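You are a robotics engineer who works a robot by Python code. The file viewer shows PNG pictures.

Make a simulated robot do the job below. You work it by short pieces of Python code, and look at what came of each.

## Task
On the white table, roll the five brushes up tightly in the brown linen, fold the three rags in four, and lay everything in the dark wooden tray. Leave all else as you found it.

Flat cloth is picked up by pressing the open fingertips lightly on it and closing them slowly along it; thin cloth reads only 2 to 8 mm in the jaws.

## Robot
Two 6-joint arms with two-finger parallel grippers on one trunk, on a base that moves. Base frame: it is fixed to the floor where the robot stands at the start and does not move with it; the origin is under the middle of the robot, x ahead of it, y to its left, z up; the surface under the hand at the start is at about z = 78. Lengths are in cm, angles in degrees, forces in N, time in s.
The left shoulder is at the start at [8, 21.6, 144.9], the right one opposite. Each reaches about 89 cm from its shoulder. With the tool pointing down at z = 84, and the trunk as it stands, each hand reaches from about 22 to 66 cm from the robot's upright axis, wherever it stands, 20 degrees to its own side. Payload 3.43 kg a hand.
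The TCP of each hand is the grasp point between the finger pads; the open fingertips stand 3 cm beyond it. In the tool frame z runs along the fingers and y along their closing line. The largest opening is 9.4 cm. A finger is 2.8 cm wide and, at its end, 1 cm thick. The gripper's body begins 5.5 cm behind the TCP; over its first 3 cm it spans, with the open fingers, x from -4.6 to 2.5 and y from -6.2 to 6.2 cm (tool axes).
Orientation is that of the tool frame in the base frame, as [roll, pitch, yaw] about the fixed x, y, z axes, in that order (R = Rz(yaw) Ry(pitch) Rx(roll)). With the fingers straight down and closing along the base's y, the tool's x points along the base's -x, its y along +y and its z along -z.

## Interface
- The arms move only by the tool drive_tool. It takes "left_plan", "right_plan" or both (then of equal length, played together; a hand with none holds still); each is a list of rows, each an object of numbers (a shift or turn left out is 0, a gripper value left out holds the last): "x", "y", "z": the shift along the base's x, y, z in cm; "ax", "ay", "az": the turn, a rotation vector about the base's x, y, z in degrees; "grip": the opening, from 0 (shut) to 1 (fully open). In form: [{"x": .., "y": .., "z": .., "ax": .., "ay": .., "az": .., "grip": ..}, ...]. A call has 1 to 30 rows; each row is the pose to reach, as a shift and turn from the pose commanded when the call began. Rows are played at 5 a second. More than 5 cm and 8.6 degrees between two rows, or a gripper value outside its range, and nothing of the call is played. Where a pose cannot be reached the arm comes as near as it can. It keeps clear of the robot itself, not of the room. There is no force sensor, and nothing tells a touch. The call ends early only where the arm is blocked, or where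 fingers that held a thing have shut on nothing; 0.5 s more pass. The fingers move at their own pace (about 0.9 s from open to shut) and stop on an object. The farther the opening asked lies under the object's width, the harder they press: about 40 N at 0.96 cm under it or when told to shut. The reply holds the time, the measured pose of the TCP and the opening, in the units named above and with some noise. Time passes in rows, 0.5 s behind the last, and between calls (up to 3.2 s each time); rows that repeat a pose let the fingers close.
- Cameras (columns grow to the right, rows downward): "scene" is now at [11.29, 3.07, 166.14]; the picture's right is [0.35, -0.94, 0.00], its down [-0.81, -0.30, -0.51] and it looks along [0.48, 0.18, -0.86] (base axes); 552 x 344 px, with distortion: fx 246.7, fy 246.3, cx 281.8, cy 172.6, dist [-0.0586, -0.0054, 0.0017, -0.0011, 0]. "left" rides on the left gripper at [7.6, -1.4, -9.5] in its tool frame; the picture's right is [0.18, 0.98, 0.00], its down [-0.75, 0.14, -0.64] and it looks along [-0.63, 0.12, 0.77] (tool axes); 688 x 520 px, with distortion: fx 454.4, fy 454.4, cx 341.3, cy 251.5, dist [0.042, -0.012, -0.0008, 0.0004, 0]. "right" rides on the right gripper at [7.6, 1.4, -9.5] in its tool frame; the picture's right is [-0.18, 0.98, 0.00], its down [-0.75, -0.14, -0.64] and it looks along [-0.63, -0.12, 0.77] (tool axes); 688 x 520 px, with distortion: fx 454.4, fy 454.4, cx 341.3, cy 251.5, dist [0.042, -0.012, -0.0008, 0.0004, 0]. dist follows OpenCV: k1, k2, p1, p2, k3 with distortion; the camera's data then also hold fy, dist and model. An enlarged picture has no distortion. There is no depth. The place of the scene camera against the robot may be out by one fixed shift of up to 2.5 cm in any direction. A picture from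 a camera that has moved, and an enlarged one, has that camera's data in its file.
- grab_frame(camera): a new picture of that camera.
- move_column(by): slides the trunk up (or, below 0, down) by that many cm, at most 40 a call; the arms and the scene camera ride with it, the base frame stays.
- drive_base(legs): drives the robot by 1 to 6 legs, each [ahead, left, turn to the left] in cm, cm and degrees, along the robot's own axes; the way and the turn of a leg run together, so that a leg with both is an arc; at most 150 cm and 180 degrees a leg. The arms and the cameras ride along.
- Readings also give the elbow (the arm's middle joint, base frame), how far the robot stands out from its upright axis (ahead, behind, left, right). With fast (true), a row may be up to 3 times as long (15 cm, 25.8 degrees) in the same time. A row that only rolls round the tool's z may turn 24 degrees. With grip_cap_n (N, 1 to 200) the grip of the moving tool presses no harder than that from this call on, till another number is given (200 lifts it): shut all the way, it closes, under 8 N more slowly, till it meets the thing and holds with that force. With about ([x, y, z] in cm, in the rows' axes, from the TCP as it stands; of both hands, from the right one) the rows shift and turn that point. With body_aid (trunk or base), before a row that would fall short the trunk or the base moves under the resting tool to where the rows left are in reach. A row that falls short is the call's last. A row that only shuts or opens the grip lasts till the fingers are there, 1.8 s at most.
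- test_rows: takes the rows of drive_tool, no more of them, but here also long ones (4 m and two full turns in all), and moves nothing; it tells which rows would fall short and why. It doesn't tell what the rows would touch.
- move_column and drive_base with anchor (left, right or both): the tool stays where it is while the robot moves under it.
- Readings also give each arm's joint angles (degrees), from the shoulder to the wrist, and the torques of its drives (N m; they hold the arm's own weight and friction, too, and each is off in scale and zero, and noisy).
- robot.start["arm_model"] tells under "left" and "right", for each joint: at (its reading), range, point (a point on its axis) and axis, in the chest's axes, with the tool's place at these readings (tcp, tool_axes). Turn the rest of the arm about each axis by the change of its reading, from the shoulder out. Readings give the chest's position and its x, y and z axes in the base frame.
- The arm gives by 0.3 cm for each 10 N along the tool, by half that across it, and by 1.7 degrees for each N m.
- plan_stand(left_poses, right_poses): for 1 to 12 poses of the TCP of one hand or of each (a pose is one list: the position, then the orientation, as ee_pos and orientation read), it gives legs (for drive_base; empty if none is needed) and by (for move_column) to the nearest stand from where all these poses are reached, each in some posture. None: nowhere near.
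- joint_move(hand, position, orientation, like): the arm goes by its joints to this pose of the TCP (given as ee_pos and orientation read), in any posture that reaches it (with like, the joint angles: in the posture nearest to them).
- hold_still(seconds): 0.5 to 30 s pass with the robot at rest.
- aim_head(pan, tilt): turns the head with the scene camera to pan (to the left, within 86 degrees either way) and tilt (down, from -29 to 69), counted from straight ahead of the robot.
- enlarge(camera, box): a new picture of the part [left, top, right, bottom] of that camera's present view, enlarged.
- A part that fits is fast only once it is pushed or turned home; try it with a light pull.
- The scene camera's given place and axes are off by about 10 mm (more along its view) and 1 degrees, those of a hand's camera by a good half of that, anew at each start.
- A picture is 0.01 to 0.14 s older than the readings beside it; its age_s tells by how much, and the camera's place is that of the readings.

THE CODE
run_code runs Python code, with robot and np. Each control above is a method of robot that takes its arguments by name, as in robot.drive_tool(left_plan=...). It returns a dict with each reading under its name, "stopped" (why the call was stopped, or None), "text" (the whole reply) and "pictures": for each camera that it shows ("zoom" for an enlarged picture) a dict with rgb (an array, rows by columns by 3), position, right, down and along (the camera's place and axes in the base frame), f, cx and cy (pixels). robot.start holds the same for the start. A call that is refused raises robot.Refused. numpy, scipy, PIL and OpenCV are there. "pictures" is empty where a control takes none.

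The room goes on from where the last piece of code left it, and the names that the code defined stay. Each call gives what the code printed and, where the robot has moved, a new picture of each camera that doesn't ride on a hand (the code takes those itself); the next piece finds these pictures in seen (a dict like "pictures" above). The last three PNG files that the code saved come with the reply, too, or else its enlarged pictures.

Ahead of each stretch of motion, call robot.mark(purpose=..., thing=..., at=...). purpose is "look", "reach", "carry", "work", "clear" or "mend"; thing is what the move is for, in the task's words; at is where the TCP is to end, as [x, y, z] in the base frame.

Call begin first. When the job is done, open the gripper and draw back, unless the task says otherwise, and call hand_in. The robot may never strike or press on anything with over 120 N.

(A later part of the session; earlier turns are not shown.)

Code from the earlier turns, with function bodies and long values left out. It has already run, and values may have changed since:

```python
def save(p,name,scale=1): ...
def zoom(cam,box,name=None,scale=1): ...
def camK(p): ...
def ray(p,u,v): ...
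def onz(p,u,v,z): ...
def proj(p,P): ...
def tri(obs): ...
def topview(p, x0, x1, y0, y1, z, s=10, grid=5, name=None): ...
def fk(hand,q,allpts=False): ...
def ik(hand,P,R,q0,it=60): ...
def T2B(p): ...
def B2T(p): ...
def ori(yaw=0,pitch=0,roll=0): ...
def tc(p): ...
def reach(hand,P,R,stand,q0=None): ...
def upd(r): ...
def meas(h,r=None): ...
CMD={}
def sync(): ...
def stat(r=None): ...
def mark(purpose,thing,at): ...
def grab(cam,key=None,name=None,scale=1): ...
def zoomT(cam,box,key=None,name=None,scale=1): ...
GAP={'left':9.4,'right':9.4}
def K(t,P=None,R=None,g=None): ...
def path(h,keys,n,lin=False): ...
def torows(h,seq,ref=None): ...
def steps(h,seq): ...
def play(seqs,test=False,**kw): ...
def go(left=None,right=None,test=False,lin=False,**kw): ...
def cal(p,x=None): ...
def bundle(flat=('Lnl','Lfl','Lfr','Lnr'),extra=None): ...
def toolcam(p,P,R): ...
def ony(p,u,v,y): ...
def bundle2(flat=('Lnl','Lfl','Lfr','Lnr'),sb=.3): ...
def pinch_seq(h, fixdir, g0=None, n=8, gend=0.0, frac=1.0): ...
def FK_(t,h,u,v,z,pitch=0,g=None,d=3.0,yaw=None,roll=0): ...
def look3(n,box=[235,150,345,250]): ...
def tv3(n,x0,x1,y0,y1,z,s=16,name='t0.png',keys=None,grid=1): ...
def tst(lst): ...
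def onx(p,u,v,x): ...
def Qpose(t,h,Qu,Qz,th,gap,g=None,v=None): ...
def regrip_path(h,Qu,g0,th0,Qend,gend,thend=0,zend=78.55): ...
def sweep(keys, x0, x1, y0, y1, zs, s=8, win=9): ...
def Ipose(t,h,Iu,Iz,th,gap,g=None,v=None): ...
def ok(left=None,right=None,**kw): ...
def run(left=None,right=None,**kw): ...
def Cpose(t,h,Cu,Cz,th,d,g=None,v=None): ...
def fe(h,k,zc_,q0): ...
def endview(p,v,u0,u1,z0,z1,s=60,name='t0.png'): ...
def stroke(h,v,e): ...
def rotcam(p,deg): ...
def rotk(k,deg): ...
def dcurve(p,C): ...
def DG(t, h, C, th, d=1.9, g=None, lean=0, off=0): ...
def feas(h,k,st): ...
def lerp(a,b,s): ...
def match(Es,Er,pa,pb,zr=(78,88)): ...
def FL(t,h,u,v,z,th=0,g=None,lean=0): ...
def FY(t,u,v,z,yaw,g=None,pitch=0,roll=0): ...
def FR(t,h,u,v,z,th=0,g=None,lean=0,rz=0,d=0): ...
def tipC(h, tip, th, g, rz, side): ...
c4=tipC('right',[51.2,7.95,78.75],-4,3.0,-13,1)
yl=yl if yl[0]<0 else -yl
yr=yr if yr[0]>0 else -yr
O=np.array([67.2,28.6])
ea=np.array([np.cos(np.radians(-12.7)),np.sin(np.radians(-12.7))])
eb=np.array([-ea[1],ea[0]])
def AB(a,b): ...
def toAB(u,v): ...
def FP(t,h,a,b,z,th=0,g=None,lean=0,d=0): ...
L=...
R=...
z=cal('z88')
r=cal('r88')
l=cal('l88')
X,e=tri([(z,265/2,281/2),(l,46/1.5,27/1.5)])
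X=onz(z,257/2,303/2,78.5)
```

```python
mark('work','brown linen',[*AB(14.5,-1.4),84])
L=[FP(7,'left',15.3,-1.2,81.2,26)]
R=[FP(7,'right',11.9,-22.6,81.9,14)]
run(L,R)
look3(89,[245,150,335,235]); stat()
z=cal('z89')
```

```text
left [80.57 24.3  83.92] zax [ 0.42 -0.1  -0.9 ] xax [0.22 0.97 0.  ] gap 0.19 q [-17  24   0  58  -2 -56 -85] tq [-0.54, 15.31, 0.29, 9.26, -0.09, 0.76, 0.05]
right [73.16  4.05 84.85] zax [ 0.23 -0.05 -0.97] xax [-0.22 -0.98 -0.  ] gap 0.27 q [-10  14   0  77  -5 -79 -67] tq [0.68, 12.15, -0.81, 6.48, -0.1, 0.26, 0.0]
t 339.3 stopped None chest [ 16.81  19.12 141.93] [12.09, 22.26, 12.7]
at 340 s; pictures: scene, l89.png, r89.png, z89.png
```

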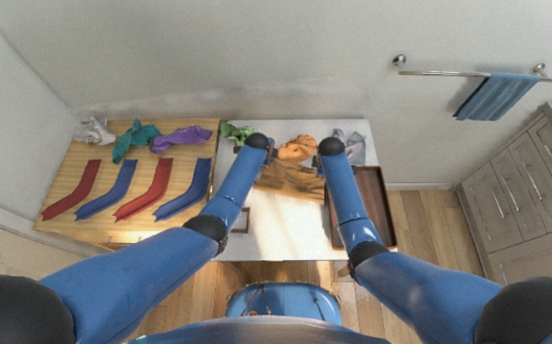

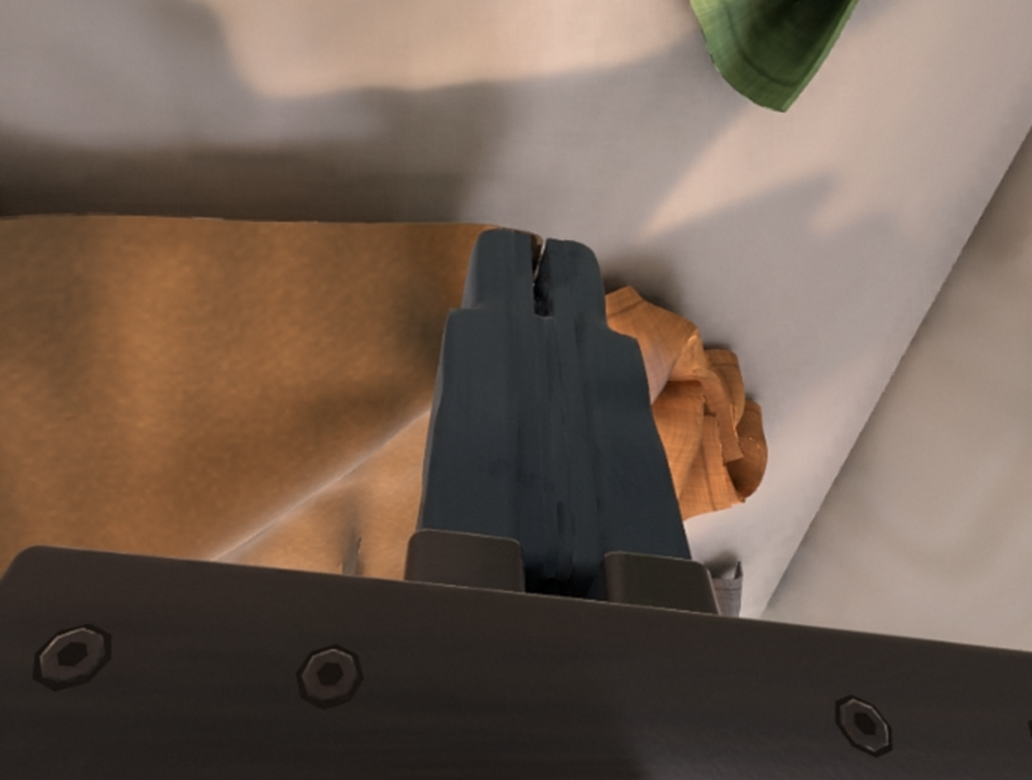

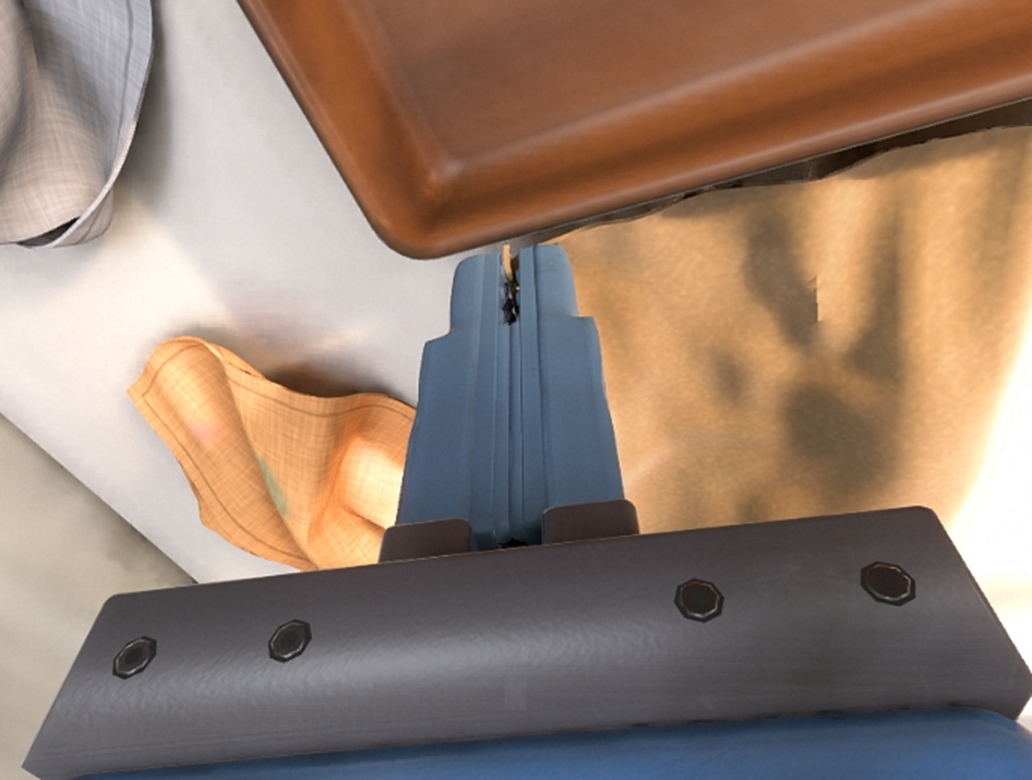

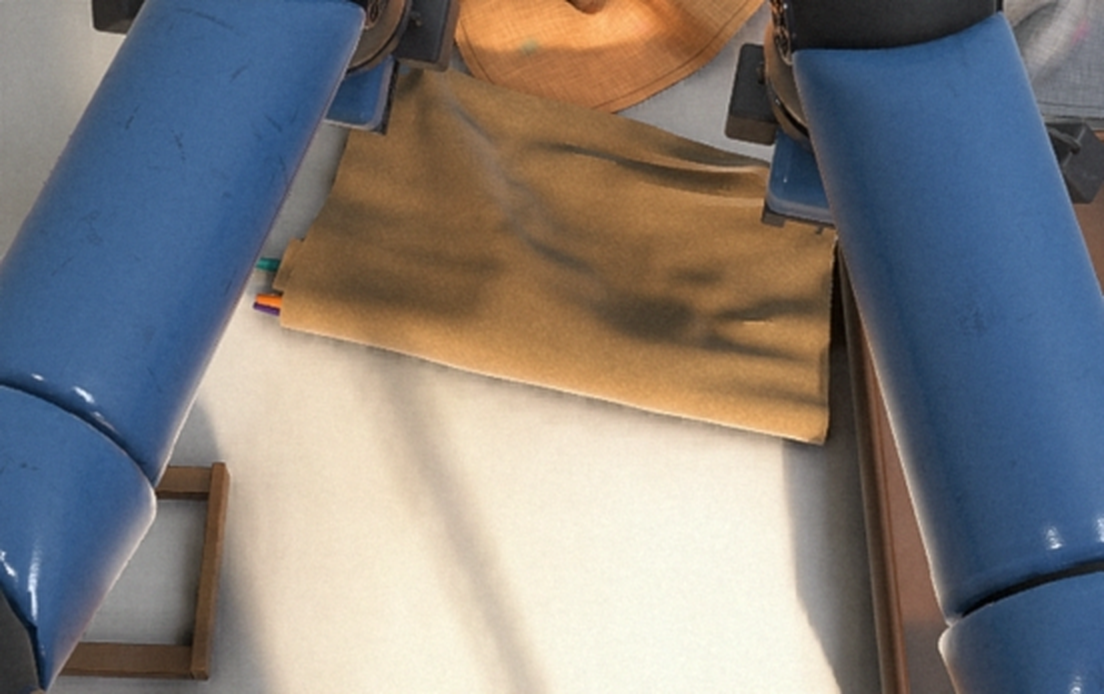

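```python
for nm,px in [('nearL',(281,326)),('near2',(420,357)),('nearM',(545,388)),('near4',(690,419)),('nearR',(824,443))]:
    X=onz(z,px[0]/2,px[1]/2,79.0); print(nm,X,toAB(*X[:2]))
p=zoomT('scene',[255,175,285,205],'zs89','t0.png',2)
topview(z,56,86,0,34,79.3,s=30,grid=2,name='t1.png')
topview(cal('r89'),58,80,0,20,79.3,s=40,grid=1,name='t2.png')
```

```text
nearL [67.92 28.51 79.  ] [0.72 0.07]
near2 [66.36 22.12 79.  ] [ 0.6  -6.51]
nearM [64.82 16.47 79.  ] [  0.35 -12.36]
near4 [63.31 10.02 79.  ] [  0.29 -18.98]
nearR [62.16  4.14 79.  ] [  0.46 -24.97]
at 340 s; pictures: t0.png, t1.png, t2.png
```

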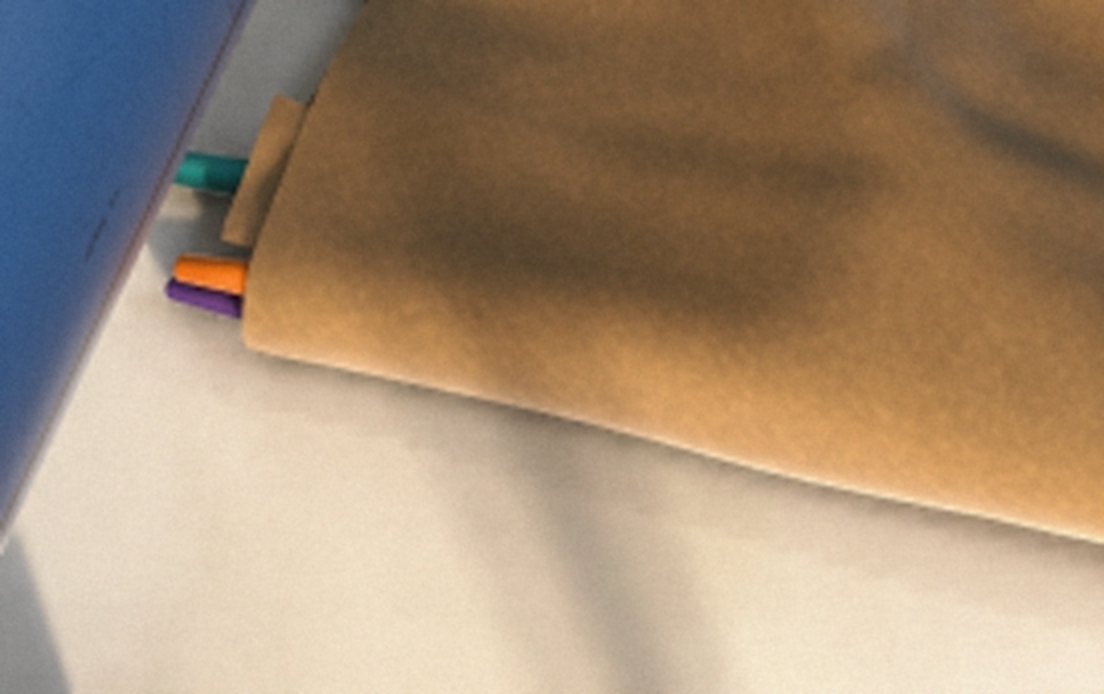

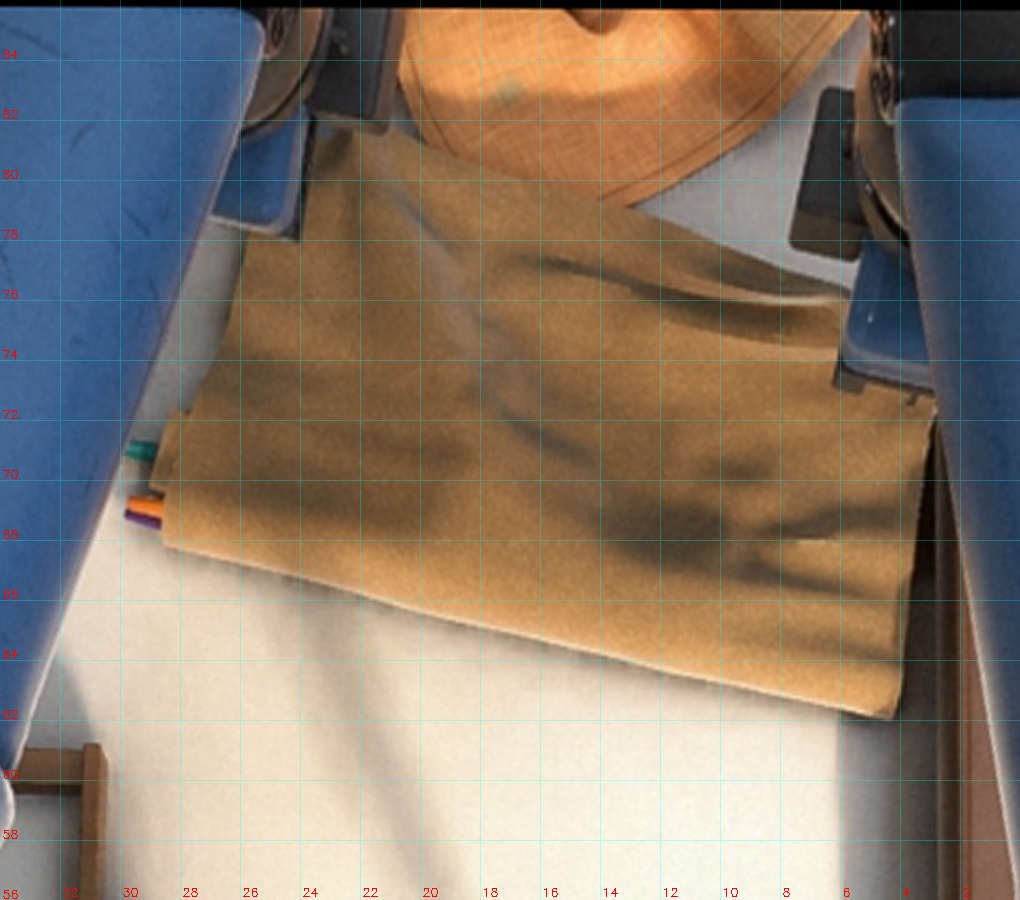

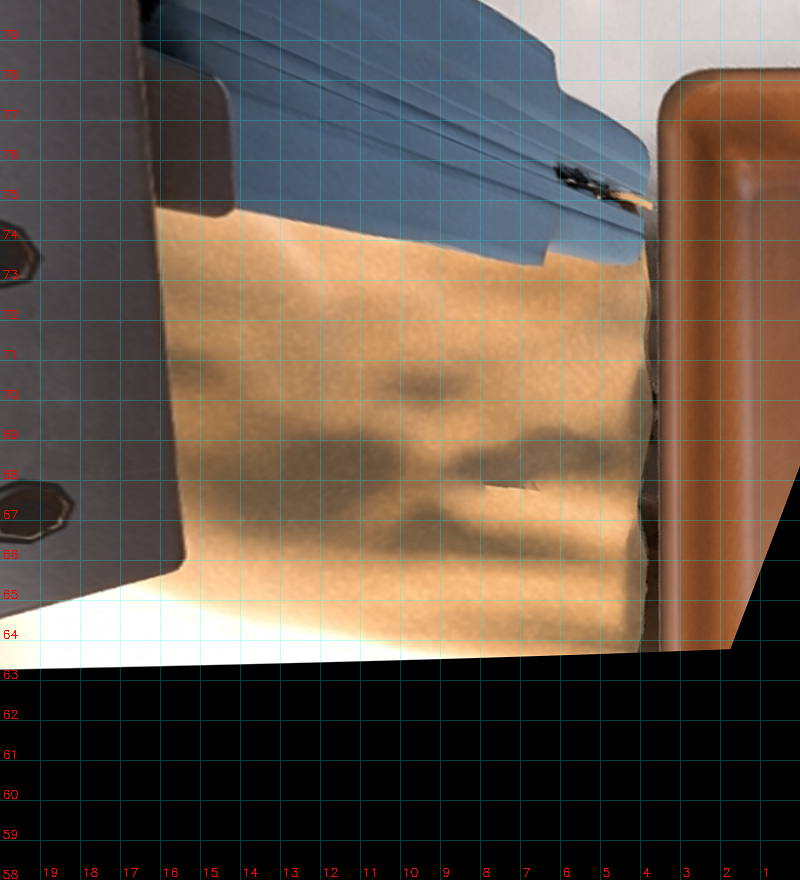

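```python
GAP['left']=0.2; GAP['right']=0.3
mark('reach','brown linen',[*AB(3.6,-13.5),85])
L=[FP(3,'left',15.4,-1.2,80.6,26,g=1.2),FP(6,'left',15.6,-2.0,83.0,22,g=1.2,lean=5),FP(11,'left',11.5,-7.5,81.6,12,g=1.2,lean=28),FP(15,'left',10.8,-8.3,79.3,10,g=1.2,lean=28)]
R=[FP(3,'right',12.0,-22.5,81.7,14,g=1.4),FP(6,'right',11.5,-22.0,84.5,10,g=2.5),FP(15,'right',3.6,-13.5,82.6,0,g=7.3,lean=10)]
print(ok(L,R))
print(ok(L+[K(18)],R+[FP(18,'right',3.6,-13.5,78.65,0,g=7.3,lean=10)]))
```

```text
True
True
at 340 s; pictures: scene
```

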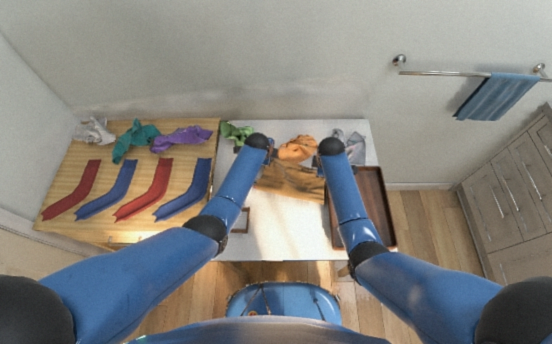

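```python
run(L,R)
look3(90,[245,150,335,235]); stat()
```

```text
left [75.77 19.59 81.88] zax [ 0.05 -0.49 -0.87] xax [ 0.27  0.84 -0.46] gap 1.19 q [ -12   32    0   41   31  -66 -104] tq [-0.5, 16.33, 0.46, 8.17, 0.51, 0.12, 0.02]
right [67.66 14.08 85.58] zax [ 0.03  0.17 -0.99] xax [-0.21 -0.96 -0.17] gap 7.29 q [-17  14   0  80   9 -89 -60] tq [0.27, 12.44, -0.88, 6.46, 0.21, -0.02, 0.04]
t 343.0 stopped None chest [ 16.83  19.09 141.93] [12.09, 22.26, 12.7]
at 343 s; pictures: scene, l90.png, r90.png, z90.png
```

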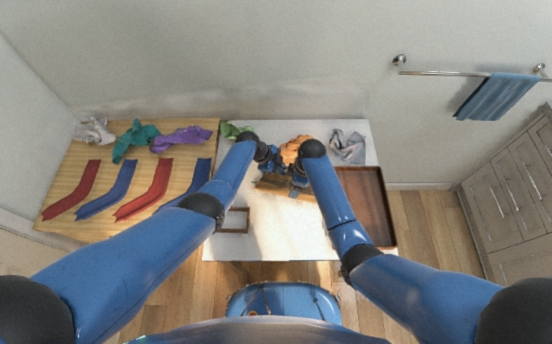

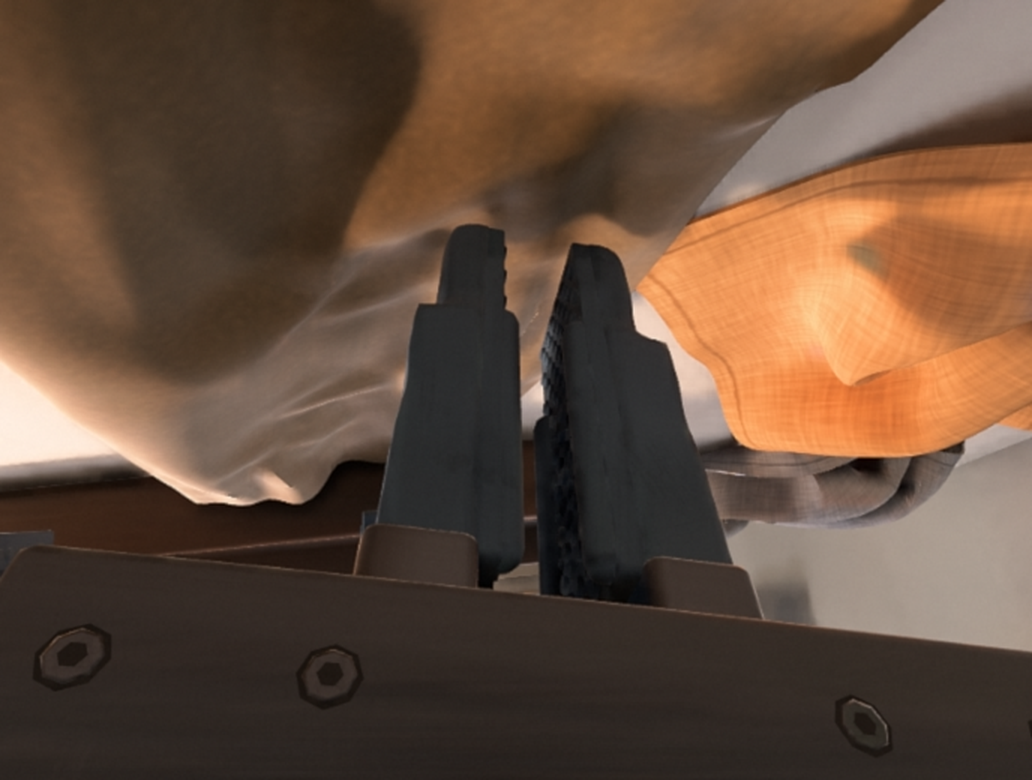

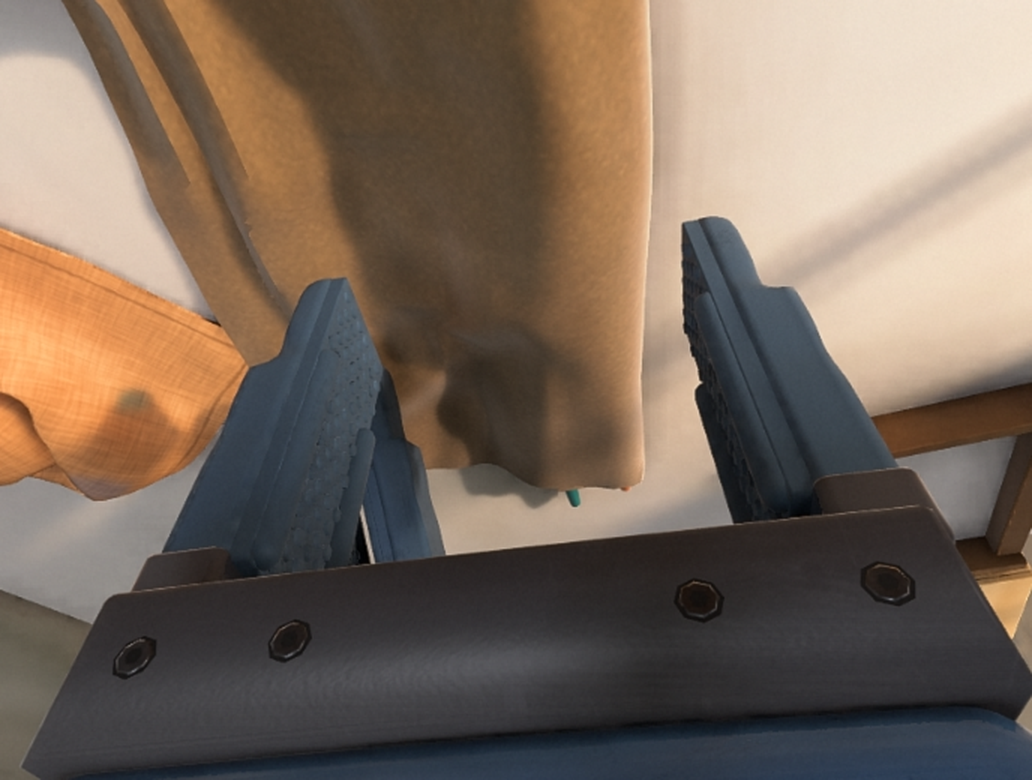

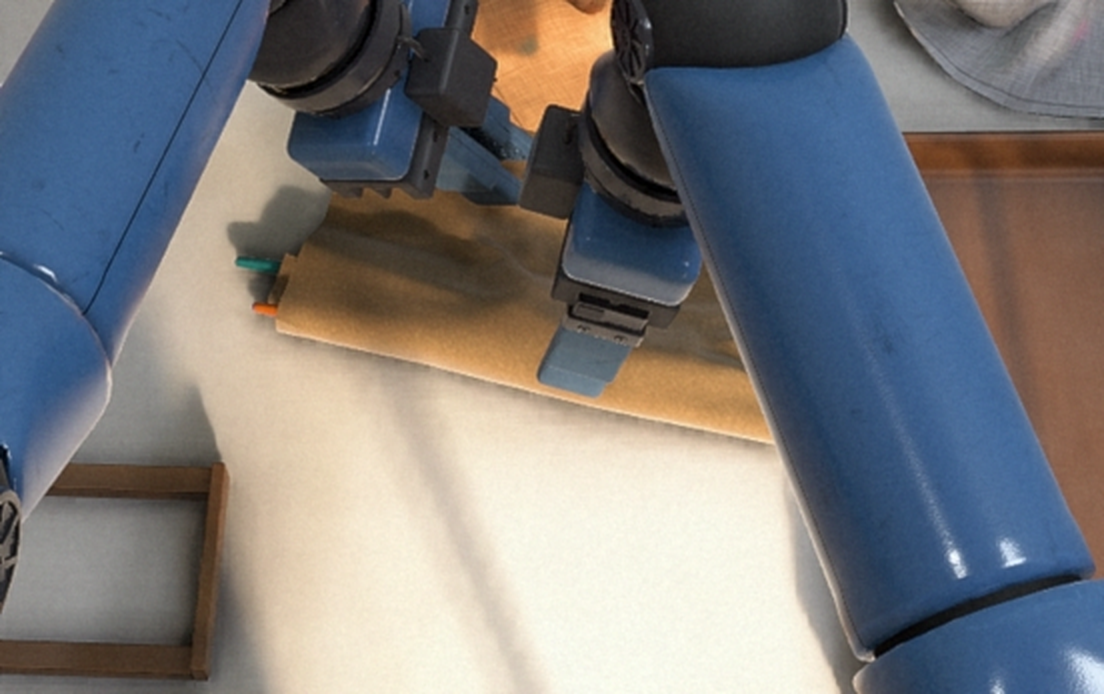

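```python
z=cal('z90'); r=cal('r90'); l=cal('l90')
Er=np.array([(649,0),(653,100),(652,200),(647,300),(643,400),(643,470)])/1.5
for e in [(277,332),(420,363),(520,388),(600,407),(690,426),(770,443)]:
    X=onz(z,e[0]/2,e[1]/2,78.8); print(toAB(*X[:2]))
match(np.array([(420,363),(520,388),(600,407),(690,426)])/2,Er,z,r)
for e in [(62,0),(120,130),(180,250),(245,365)]:
    X=onz(r,e[0]/1.5,e[1]/1.5,78.3); print('edge',toAB(*X[:2]))
for e in [(945,0),(850,82),(770,125),(700,210),(640,285)]:
    X=onz(l,e[0]/1.5,e[1]/1.5,78.3); print('edgeL',toAB(*X[:2]))
print('teal',toAB(*onz(z,236/2,262/2,78.6)[:2]),'orange',toAB(*onz(z,254/2,307/2,79)[:2]))
```

```text
[0.47 0.21]
[ 0.39 -6.55]
[  0.18 -11.25]
[  0.06 -14.95]
[  0.04 -19.04]
[  0.02 -22.65]
[66.1  22.12 78.9 ] 0.2
[64.84 17.59 78.95] 0.3
[63.91 14.01 78.95] 0.0
[62.71 10.1  79.65] 36.7
edge [ 12.12 -19.9 ]
edge [ 12.72 -17.04]
edge [ 13.3  -13.41]
edge [13.83 -8.44]
edgeL [15.26 -1.91]
edgeL [14.88 -3.36]
edgeL [14.12 -4.32]
edgeL [13.99 -6.7 ]
edgeL [13.87 -9.75]
teal [3.6 3.1] orange [1.37 1.54]
at 343 s; pictures: none, as the robot has not moved
```

```python
mark('work','brown linen',[*AB(2.3,-13.5),81.6])
L=[FP(3,'left',10.8,-8.3,78.85,10,g=1.2,lean=28)]
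R=[FP(5,'right',3.45,-13.5,78.75,0,g=7.3,lean=10),FP(6,'right',3.45,-13.5,78.7,0,g=7.3,lean=10),FP(14,'right',2.4,-13.5,78.7,0,g=4.6,lean=10)]
run(L,R,lin=True,grip_cap_n=10)
look3(91,[245,160,335,225]); stat(); print(CMD['left'][0],CMD['right'][0])
```

```text
left [75.8  19.59 81.63] zax [ 0.05 -0.49 -0.87] xax [ 0.27  0.84 -0.46] gap 1.19 q [ -12   32    0   39   31  -65 -105] tq [-0.51, 15.35, 0.37, 6.72, 0.26, 0.27, -0.03]
right [66.47 14.4  81.68] zax [ 0.04  0.17 -0.98] xax [-0.21 -0.96 -0.17] gap 4.59 q [-18  13   0  74   9 -82 -60] tq [0.79, 11.1, -0.9, 5.98, 0.18, 0.05, -0.01]
t 346.3 stopped None chest [ 16.76  19.1  141.93] [12.09, 22.26, 12.7]
[75.77 19.6  81.46] [66.46 14.39 81.65]
at 346 s; pictures: scene, l91.png, r91.png, z91.png
```

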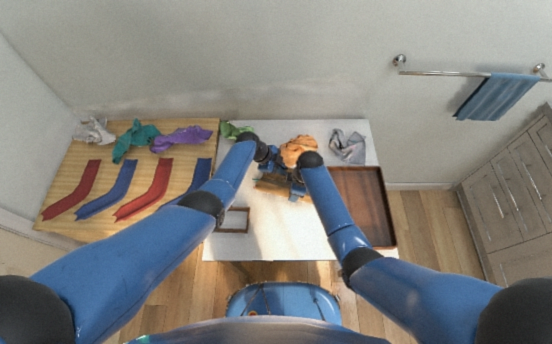

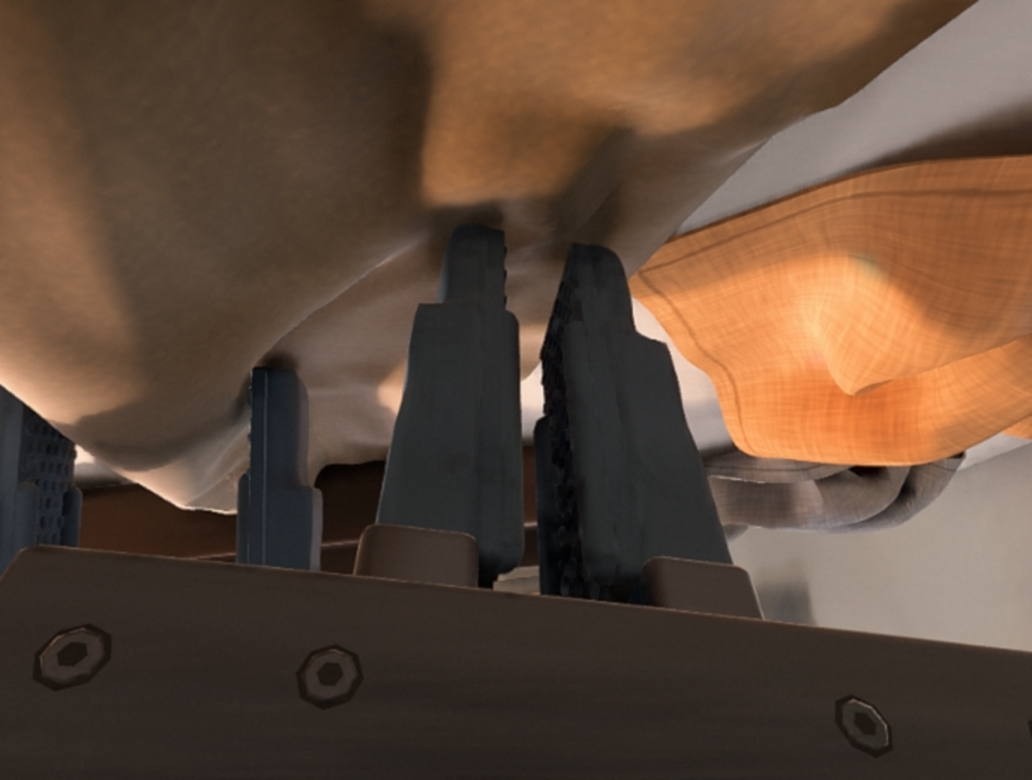

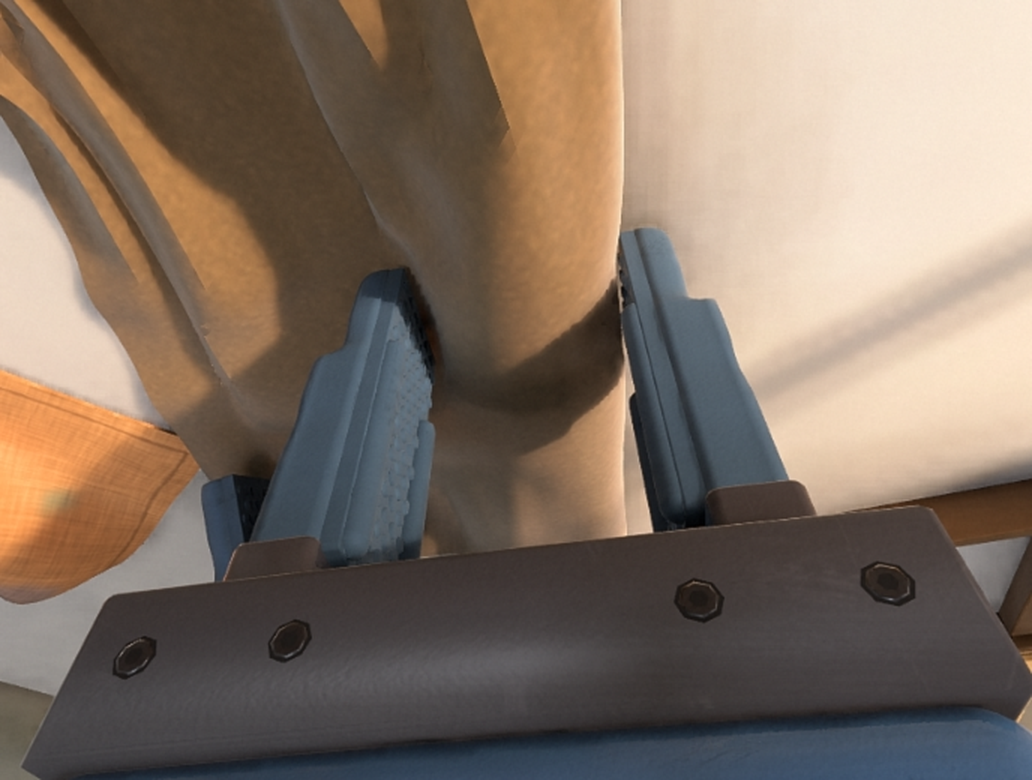

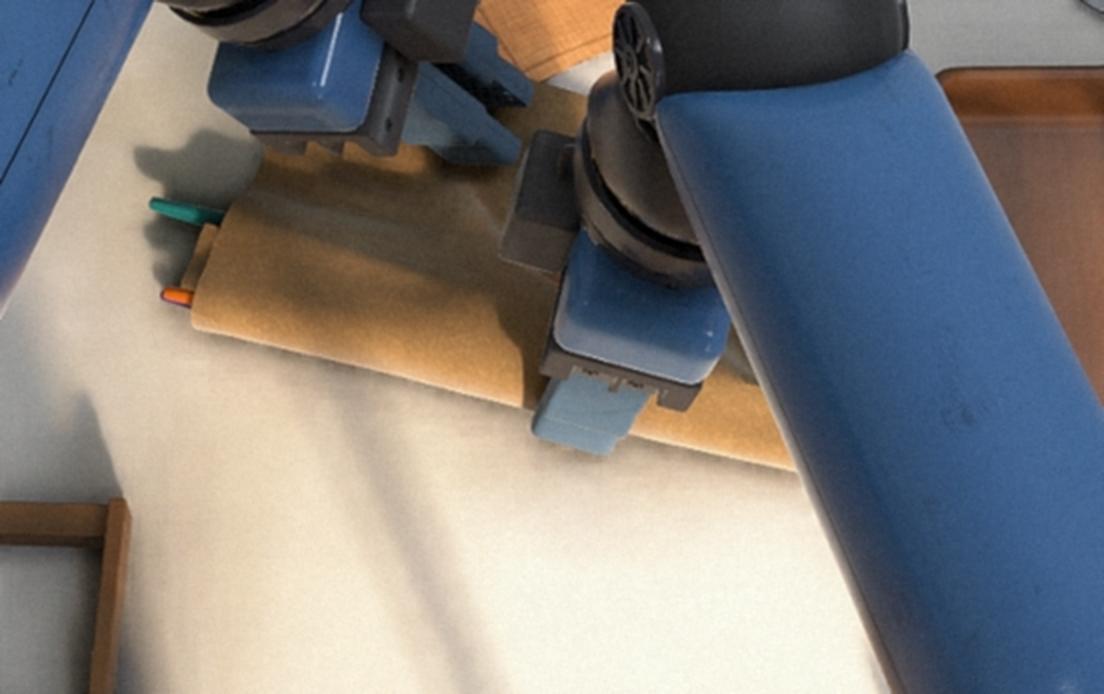

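```python
R=[FP(5,'right',2.0,-13.5,78.68,0,g=3.5,lean=10)]
run(None,R,lin=True,grip_cap_n=8)
look3(92,[245,160,335,225]); stat(); print(CMD['left'][0],CMD['right'][0])
```

```text
left [75.77 19.59 81.63] zax [ 0.05 -0.49 -0.87] xax [ 0.27  0.84 -0.46] gap 1.19 q [ -12   32    0   39   32  -65 -105] tq [-0.09, 15.38, 0.28, 7.1, 0.24, 0.33, -0.01]
right [66.13 14.44 81.84] zax [ 0.04  0.17 -0.98] xax [-0.21 -0.96 -0.18] gap 4.02 q [-18  12   0  75   9 -82 -60] tq [-0.21, 8.04, -0.87, 3.98, 0.14, -0.51, 0.08]
t 348.7 stopped None chest [ 16.72  19.11 141.94] [12.09, 22.26, 12.7]
[75.77 19.6  81.46] [66.07 14.48 81.63]
at 349 s; pictures: scene, l92.png, r92.png, z92.png
```

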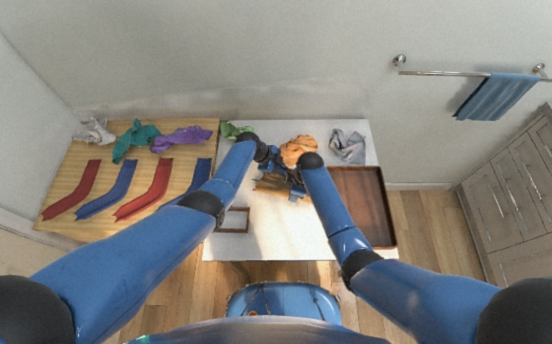

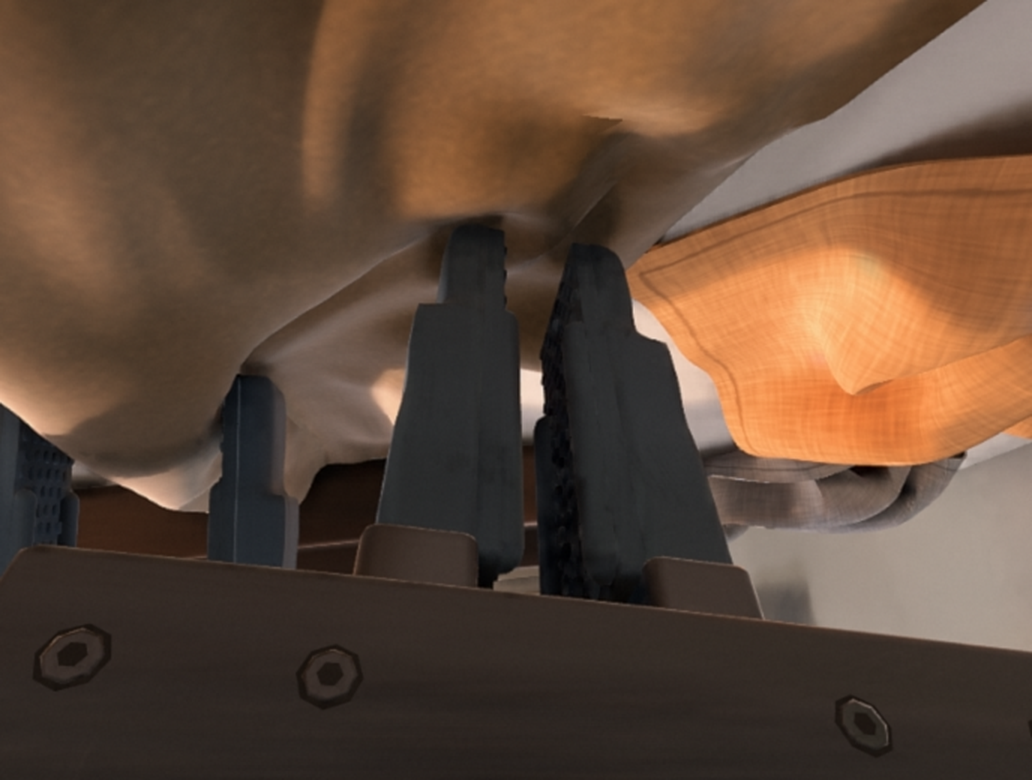

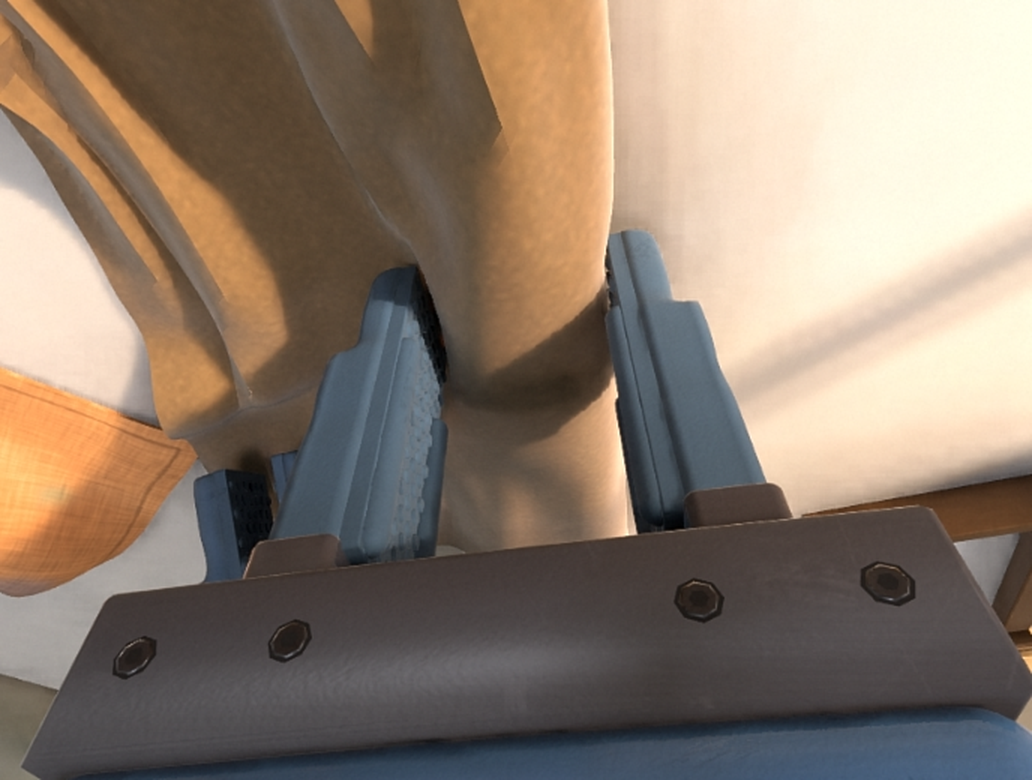

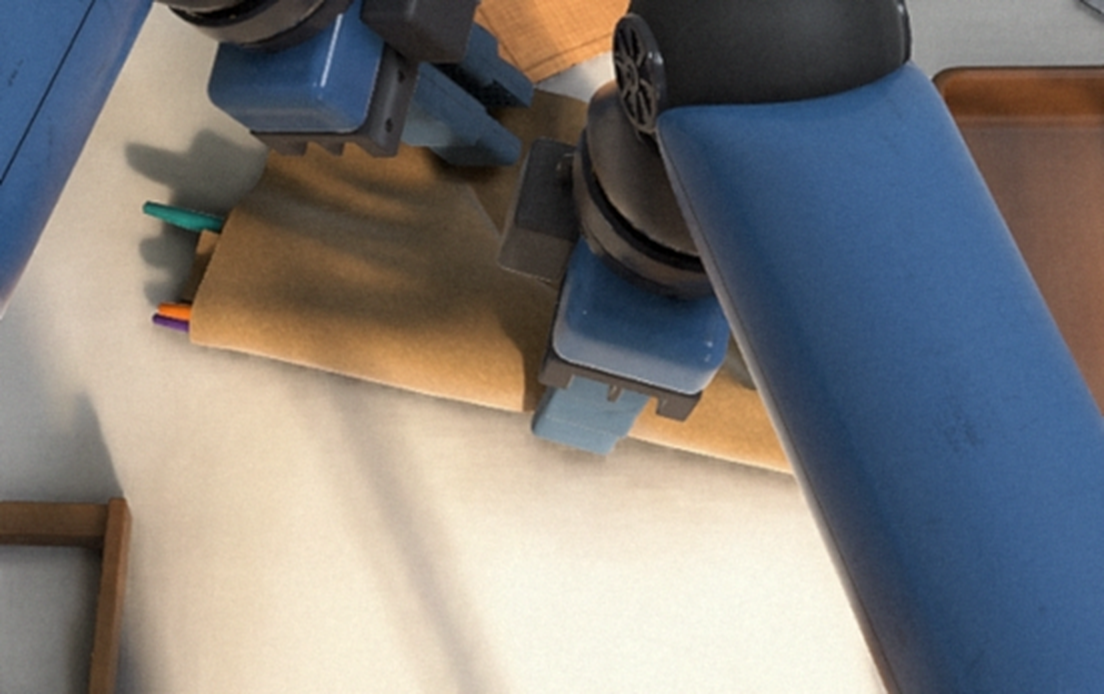

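```python
mark('reach','brushes',[*AB(4.6,3.8),84])
L=[FP(2,'left',10.7,-7.9,80.5,10,g=1.2,lean=27),FP(6,'left',8.0,-2.0,83.3,5,g=1.6,lean=13),FP(11,'left',4.6,3.9,81.3,0,g=2.2,lean=0)]
run(L,None)
look3(93,[245,160,335,225]); stat()
```

```text
!! clock: 350.4
left_ee_pos: [66.41, 42.42, 86.01]
left_orientation: [175.8, 10.6, 88.9]
left_finger_gap: 1.89
left_joint angles: [-11.2, 23.6, 0.0, 65.6, 10.8, -85.5, -92.5]
left_joint torques: [-0.48, 15.01, 0.48, 8.07, 0.32, 0.19, -0.06]
left_elbow: [33.3, 45.5, 110.2]
right_ee_pos: [61.38, 28.37, 81.68]
right_orientation: [179.9, 10.1, -90.1]
right_finger_gap: 3.4
right_joint angles: [-18.2, 12.0, 0.0, 75.0, 8.8, -81.9, -60.1]
right_joint torques: [0.4, 11.18, -0.9, 5.68, 0.11, -0.02, 0.01]
right_elbow: [34.3, 8.7, 107.3]
left joints allow a turn about the tool's z of: [80.0, -260.0]
trunk travel left (down, up): [-75.1, 8.9]
robot x, y, heading: [12.09, 22.26, 12.7]
stands out: [62.0, 41.0, 38.0, 34.0]
chest position: [12.25, 22.3, 141.93]
chest axes: [[0.976, 0.2176, -0.0001], [-0.2176, 0.976, -0.0001], [0.0001, 0.0001, 1.0]]
head pan, tilt: [-0.1, 60.0]
stopped in row 8 (right hand): the held thing left the tool; the commanded pose is now the measured one
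EXC stopped
left [74.02 27.04 86.01] zax [ 0.03 -0.2  -0.98] xax [ 0.23  0.96 -0.18] gap 1.89 q [-11  24   0  66  11 -86 -92] tq [-0.48, 15.01, 0.48, 8.07, 0.32, 0.19, -0.06]
right [66.07 14.41 81.68] zax [ 0.04  0.17 -0.98] xax [-0.21 -0.96 -0.18] gap 3.4 q [-18  12   0  75   9 -82 -60] tq [0.4, 11.18, -0.9, 5.68, 0.11, -0.02, 0.01]
t 350.4 stopped stopped in row 8 (right hand): the held thing left the tool; the commanded pose is now the measured one chest [ 16.79  19.12 141.93] [12.09, 22.26, 12.7]
left [74.02 27.04 86.01] zax [ 0.03 -0.2  -0.98] xax [ 0.23  0.96 -0.18] gap 1.89 q [-11  24   0  66  11 -86 -92] tq [-0.48, 15.01, 0.48, 8.07, 0.32, 0.19, -0.06]
right [66.07 14.41 81.68] zax [ 0.04  0.17 -0.98] xax [-0.21 -0.96 -0.18] gap 3.4 q [-18  12   0  75   9 -82 -60] tq [0.4, 11.18, -0.9, 5.68, 0.11, -0.02, 0.01]
t 350.4 stopped stopped in row 8 (right hand): the held thing left the tool; the commanded pose is now the measured one chest [ 16.79  19.12 141.93] [12.09, 22.26, 12.7]
at 350 s; pictures: scene, l93.png, r93.png, z93.png
```

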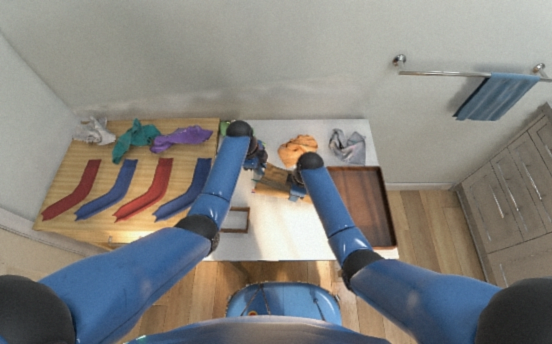

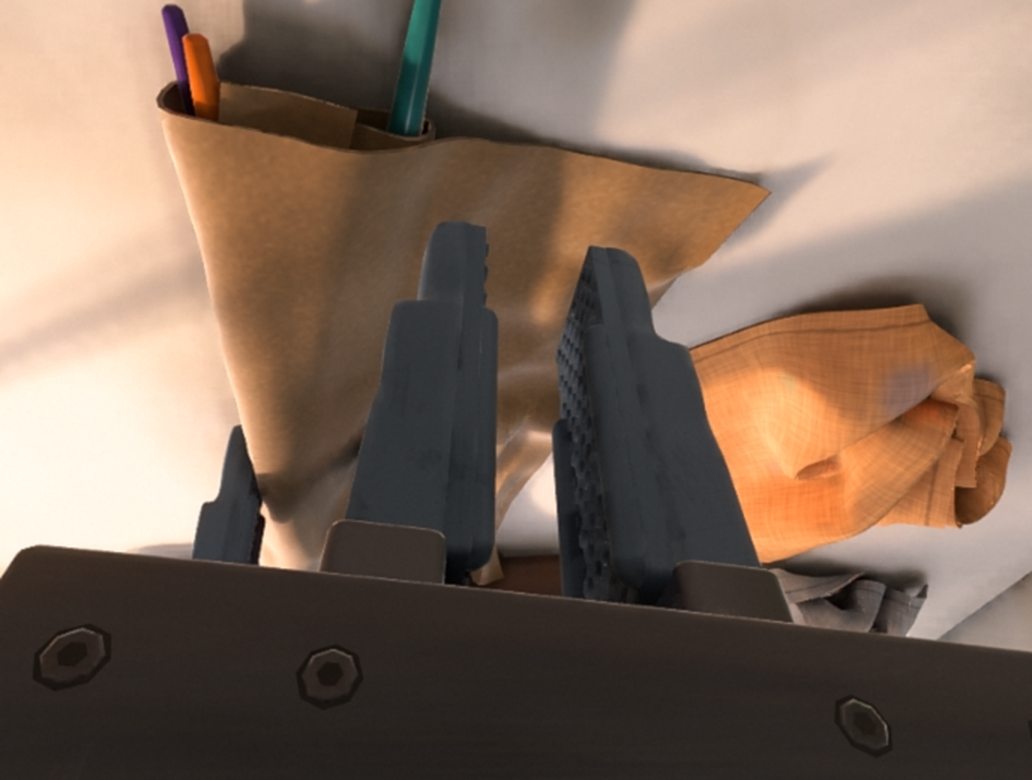

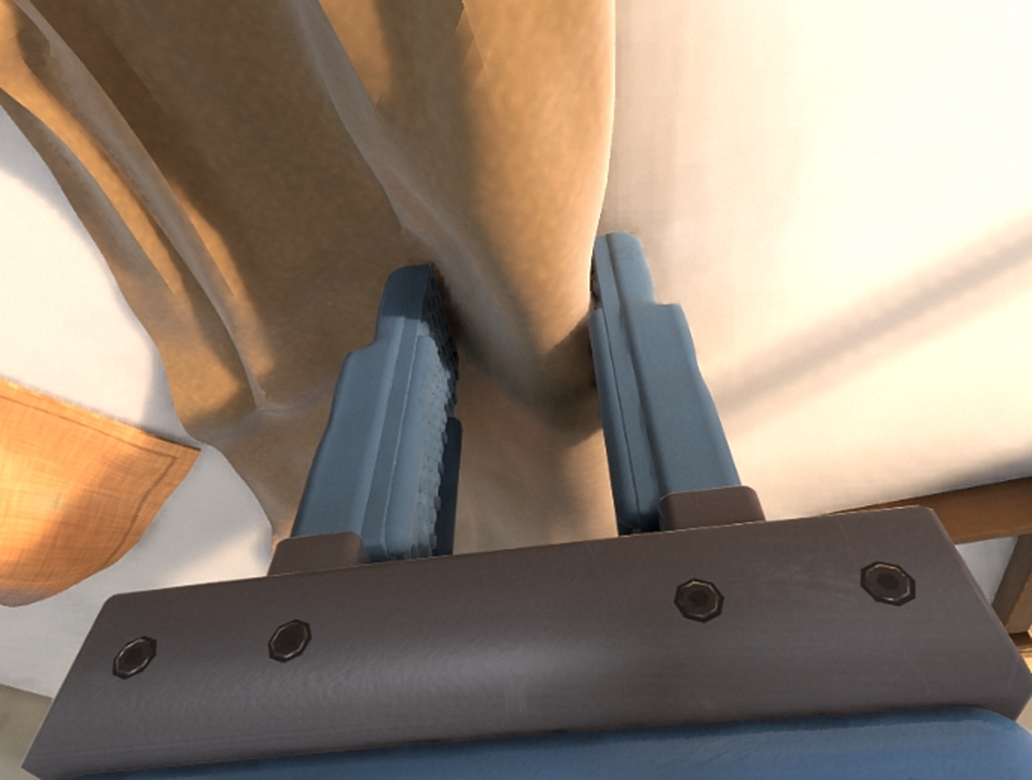

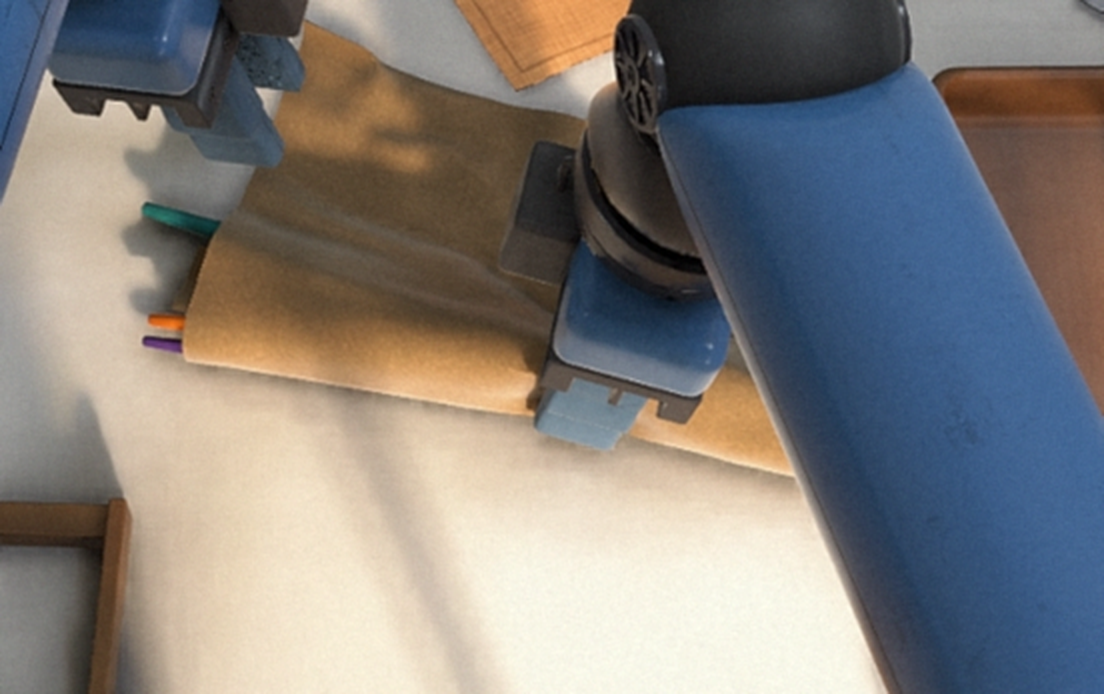

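```python
sync(); GAP['left']=1.9; GAP['right']=3.45
L=[FP(5,'left',4.8,4.2,81.0,0,g=2.2,lean=0)]
run(L,None)
look3(94,[245,160,335,225]); stat()
z=cal('z93'); print('teal end',toAB(*onz(z,143/2,208/2,78.5)[:2]),toAB(*onz(z,218/2,231/2,78.5)[:2]),'purple',toAB(*onz(z,143/2,342/2,78.5)[:2]))
```

```text
left [72.81 31.64 83.97] zax [ 0. -0. -1.] xax [ 0.22  0.98 -0.  ] gap 2.19 q [-11  23   0  64   0 -87 -92] tq [-0.66, 14.84, 0.31, 7.64, -0.05, 0.1, 0.06]
right [66.08 14.4  81.68] zax [ 0.04  0.17 -0.98] xax [-0.21 -0.96 -0.18] gap 3.4 q [-18  12   0  75   9 -82 -60] tq [0.55, 10.83, -0.85, 5.79, 0.13, 0.06, 0.0]
t 351.9 stopped None chest [ 16.79  19.09 141.93] [12.09, 22.26, 12.7]
teal end [4.78 3.36] [4.48 0.47] purple [-0.31  1.88]
at 352 s; pictures: scene, l94.png, r94.png, z94.png
```

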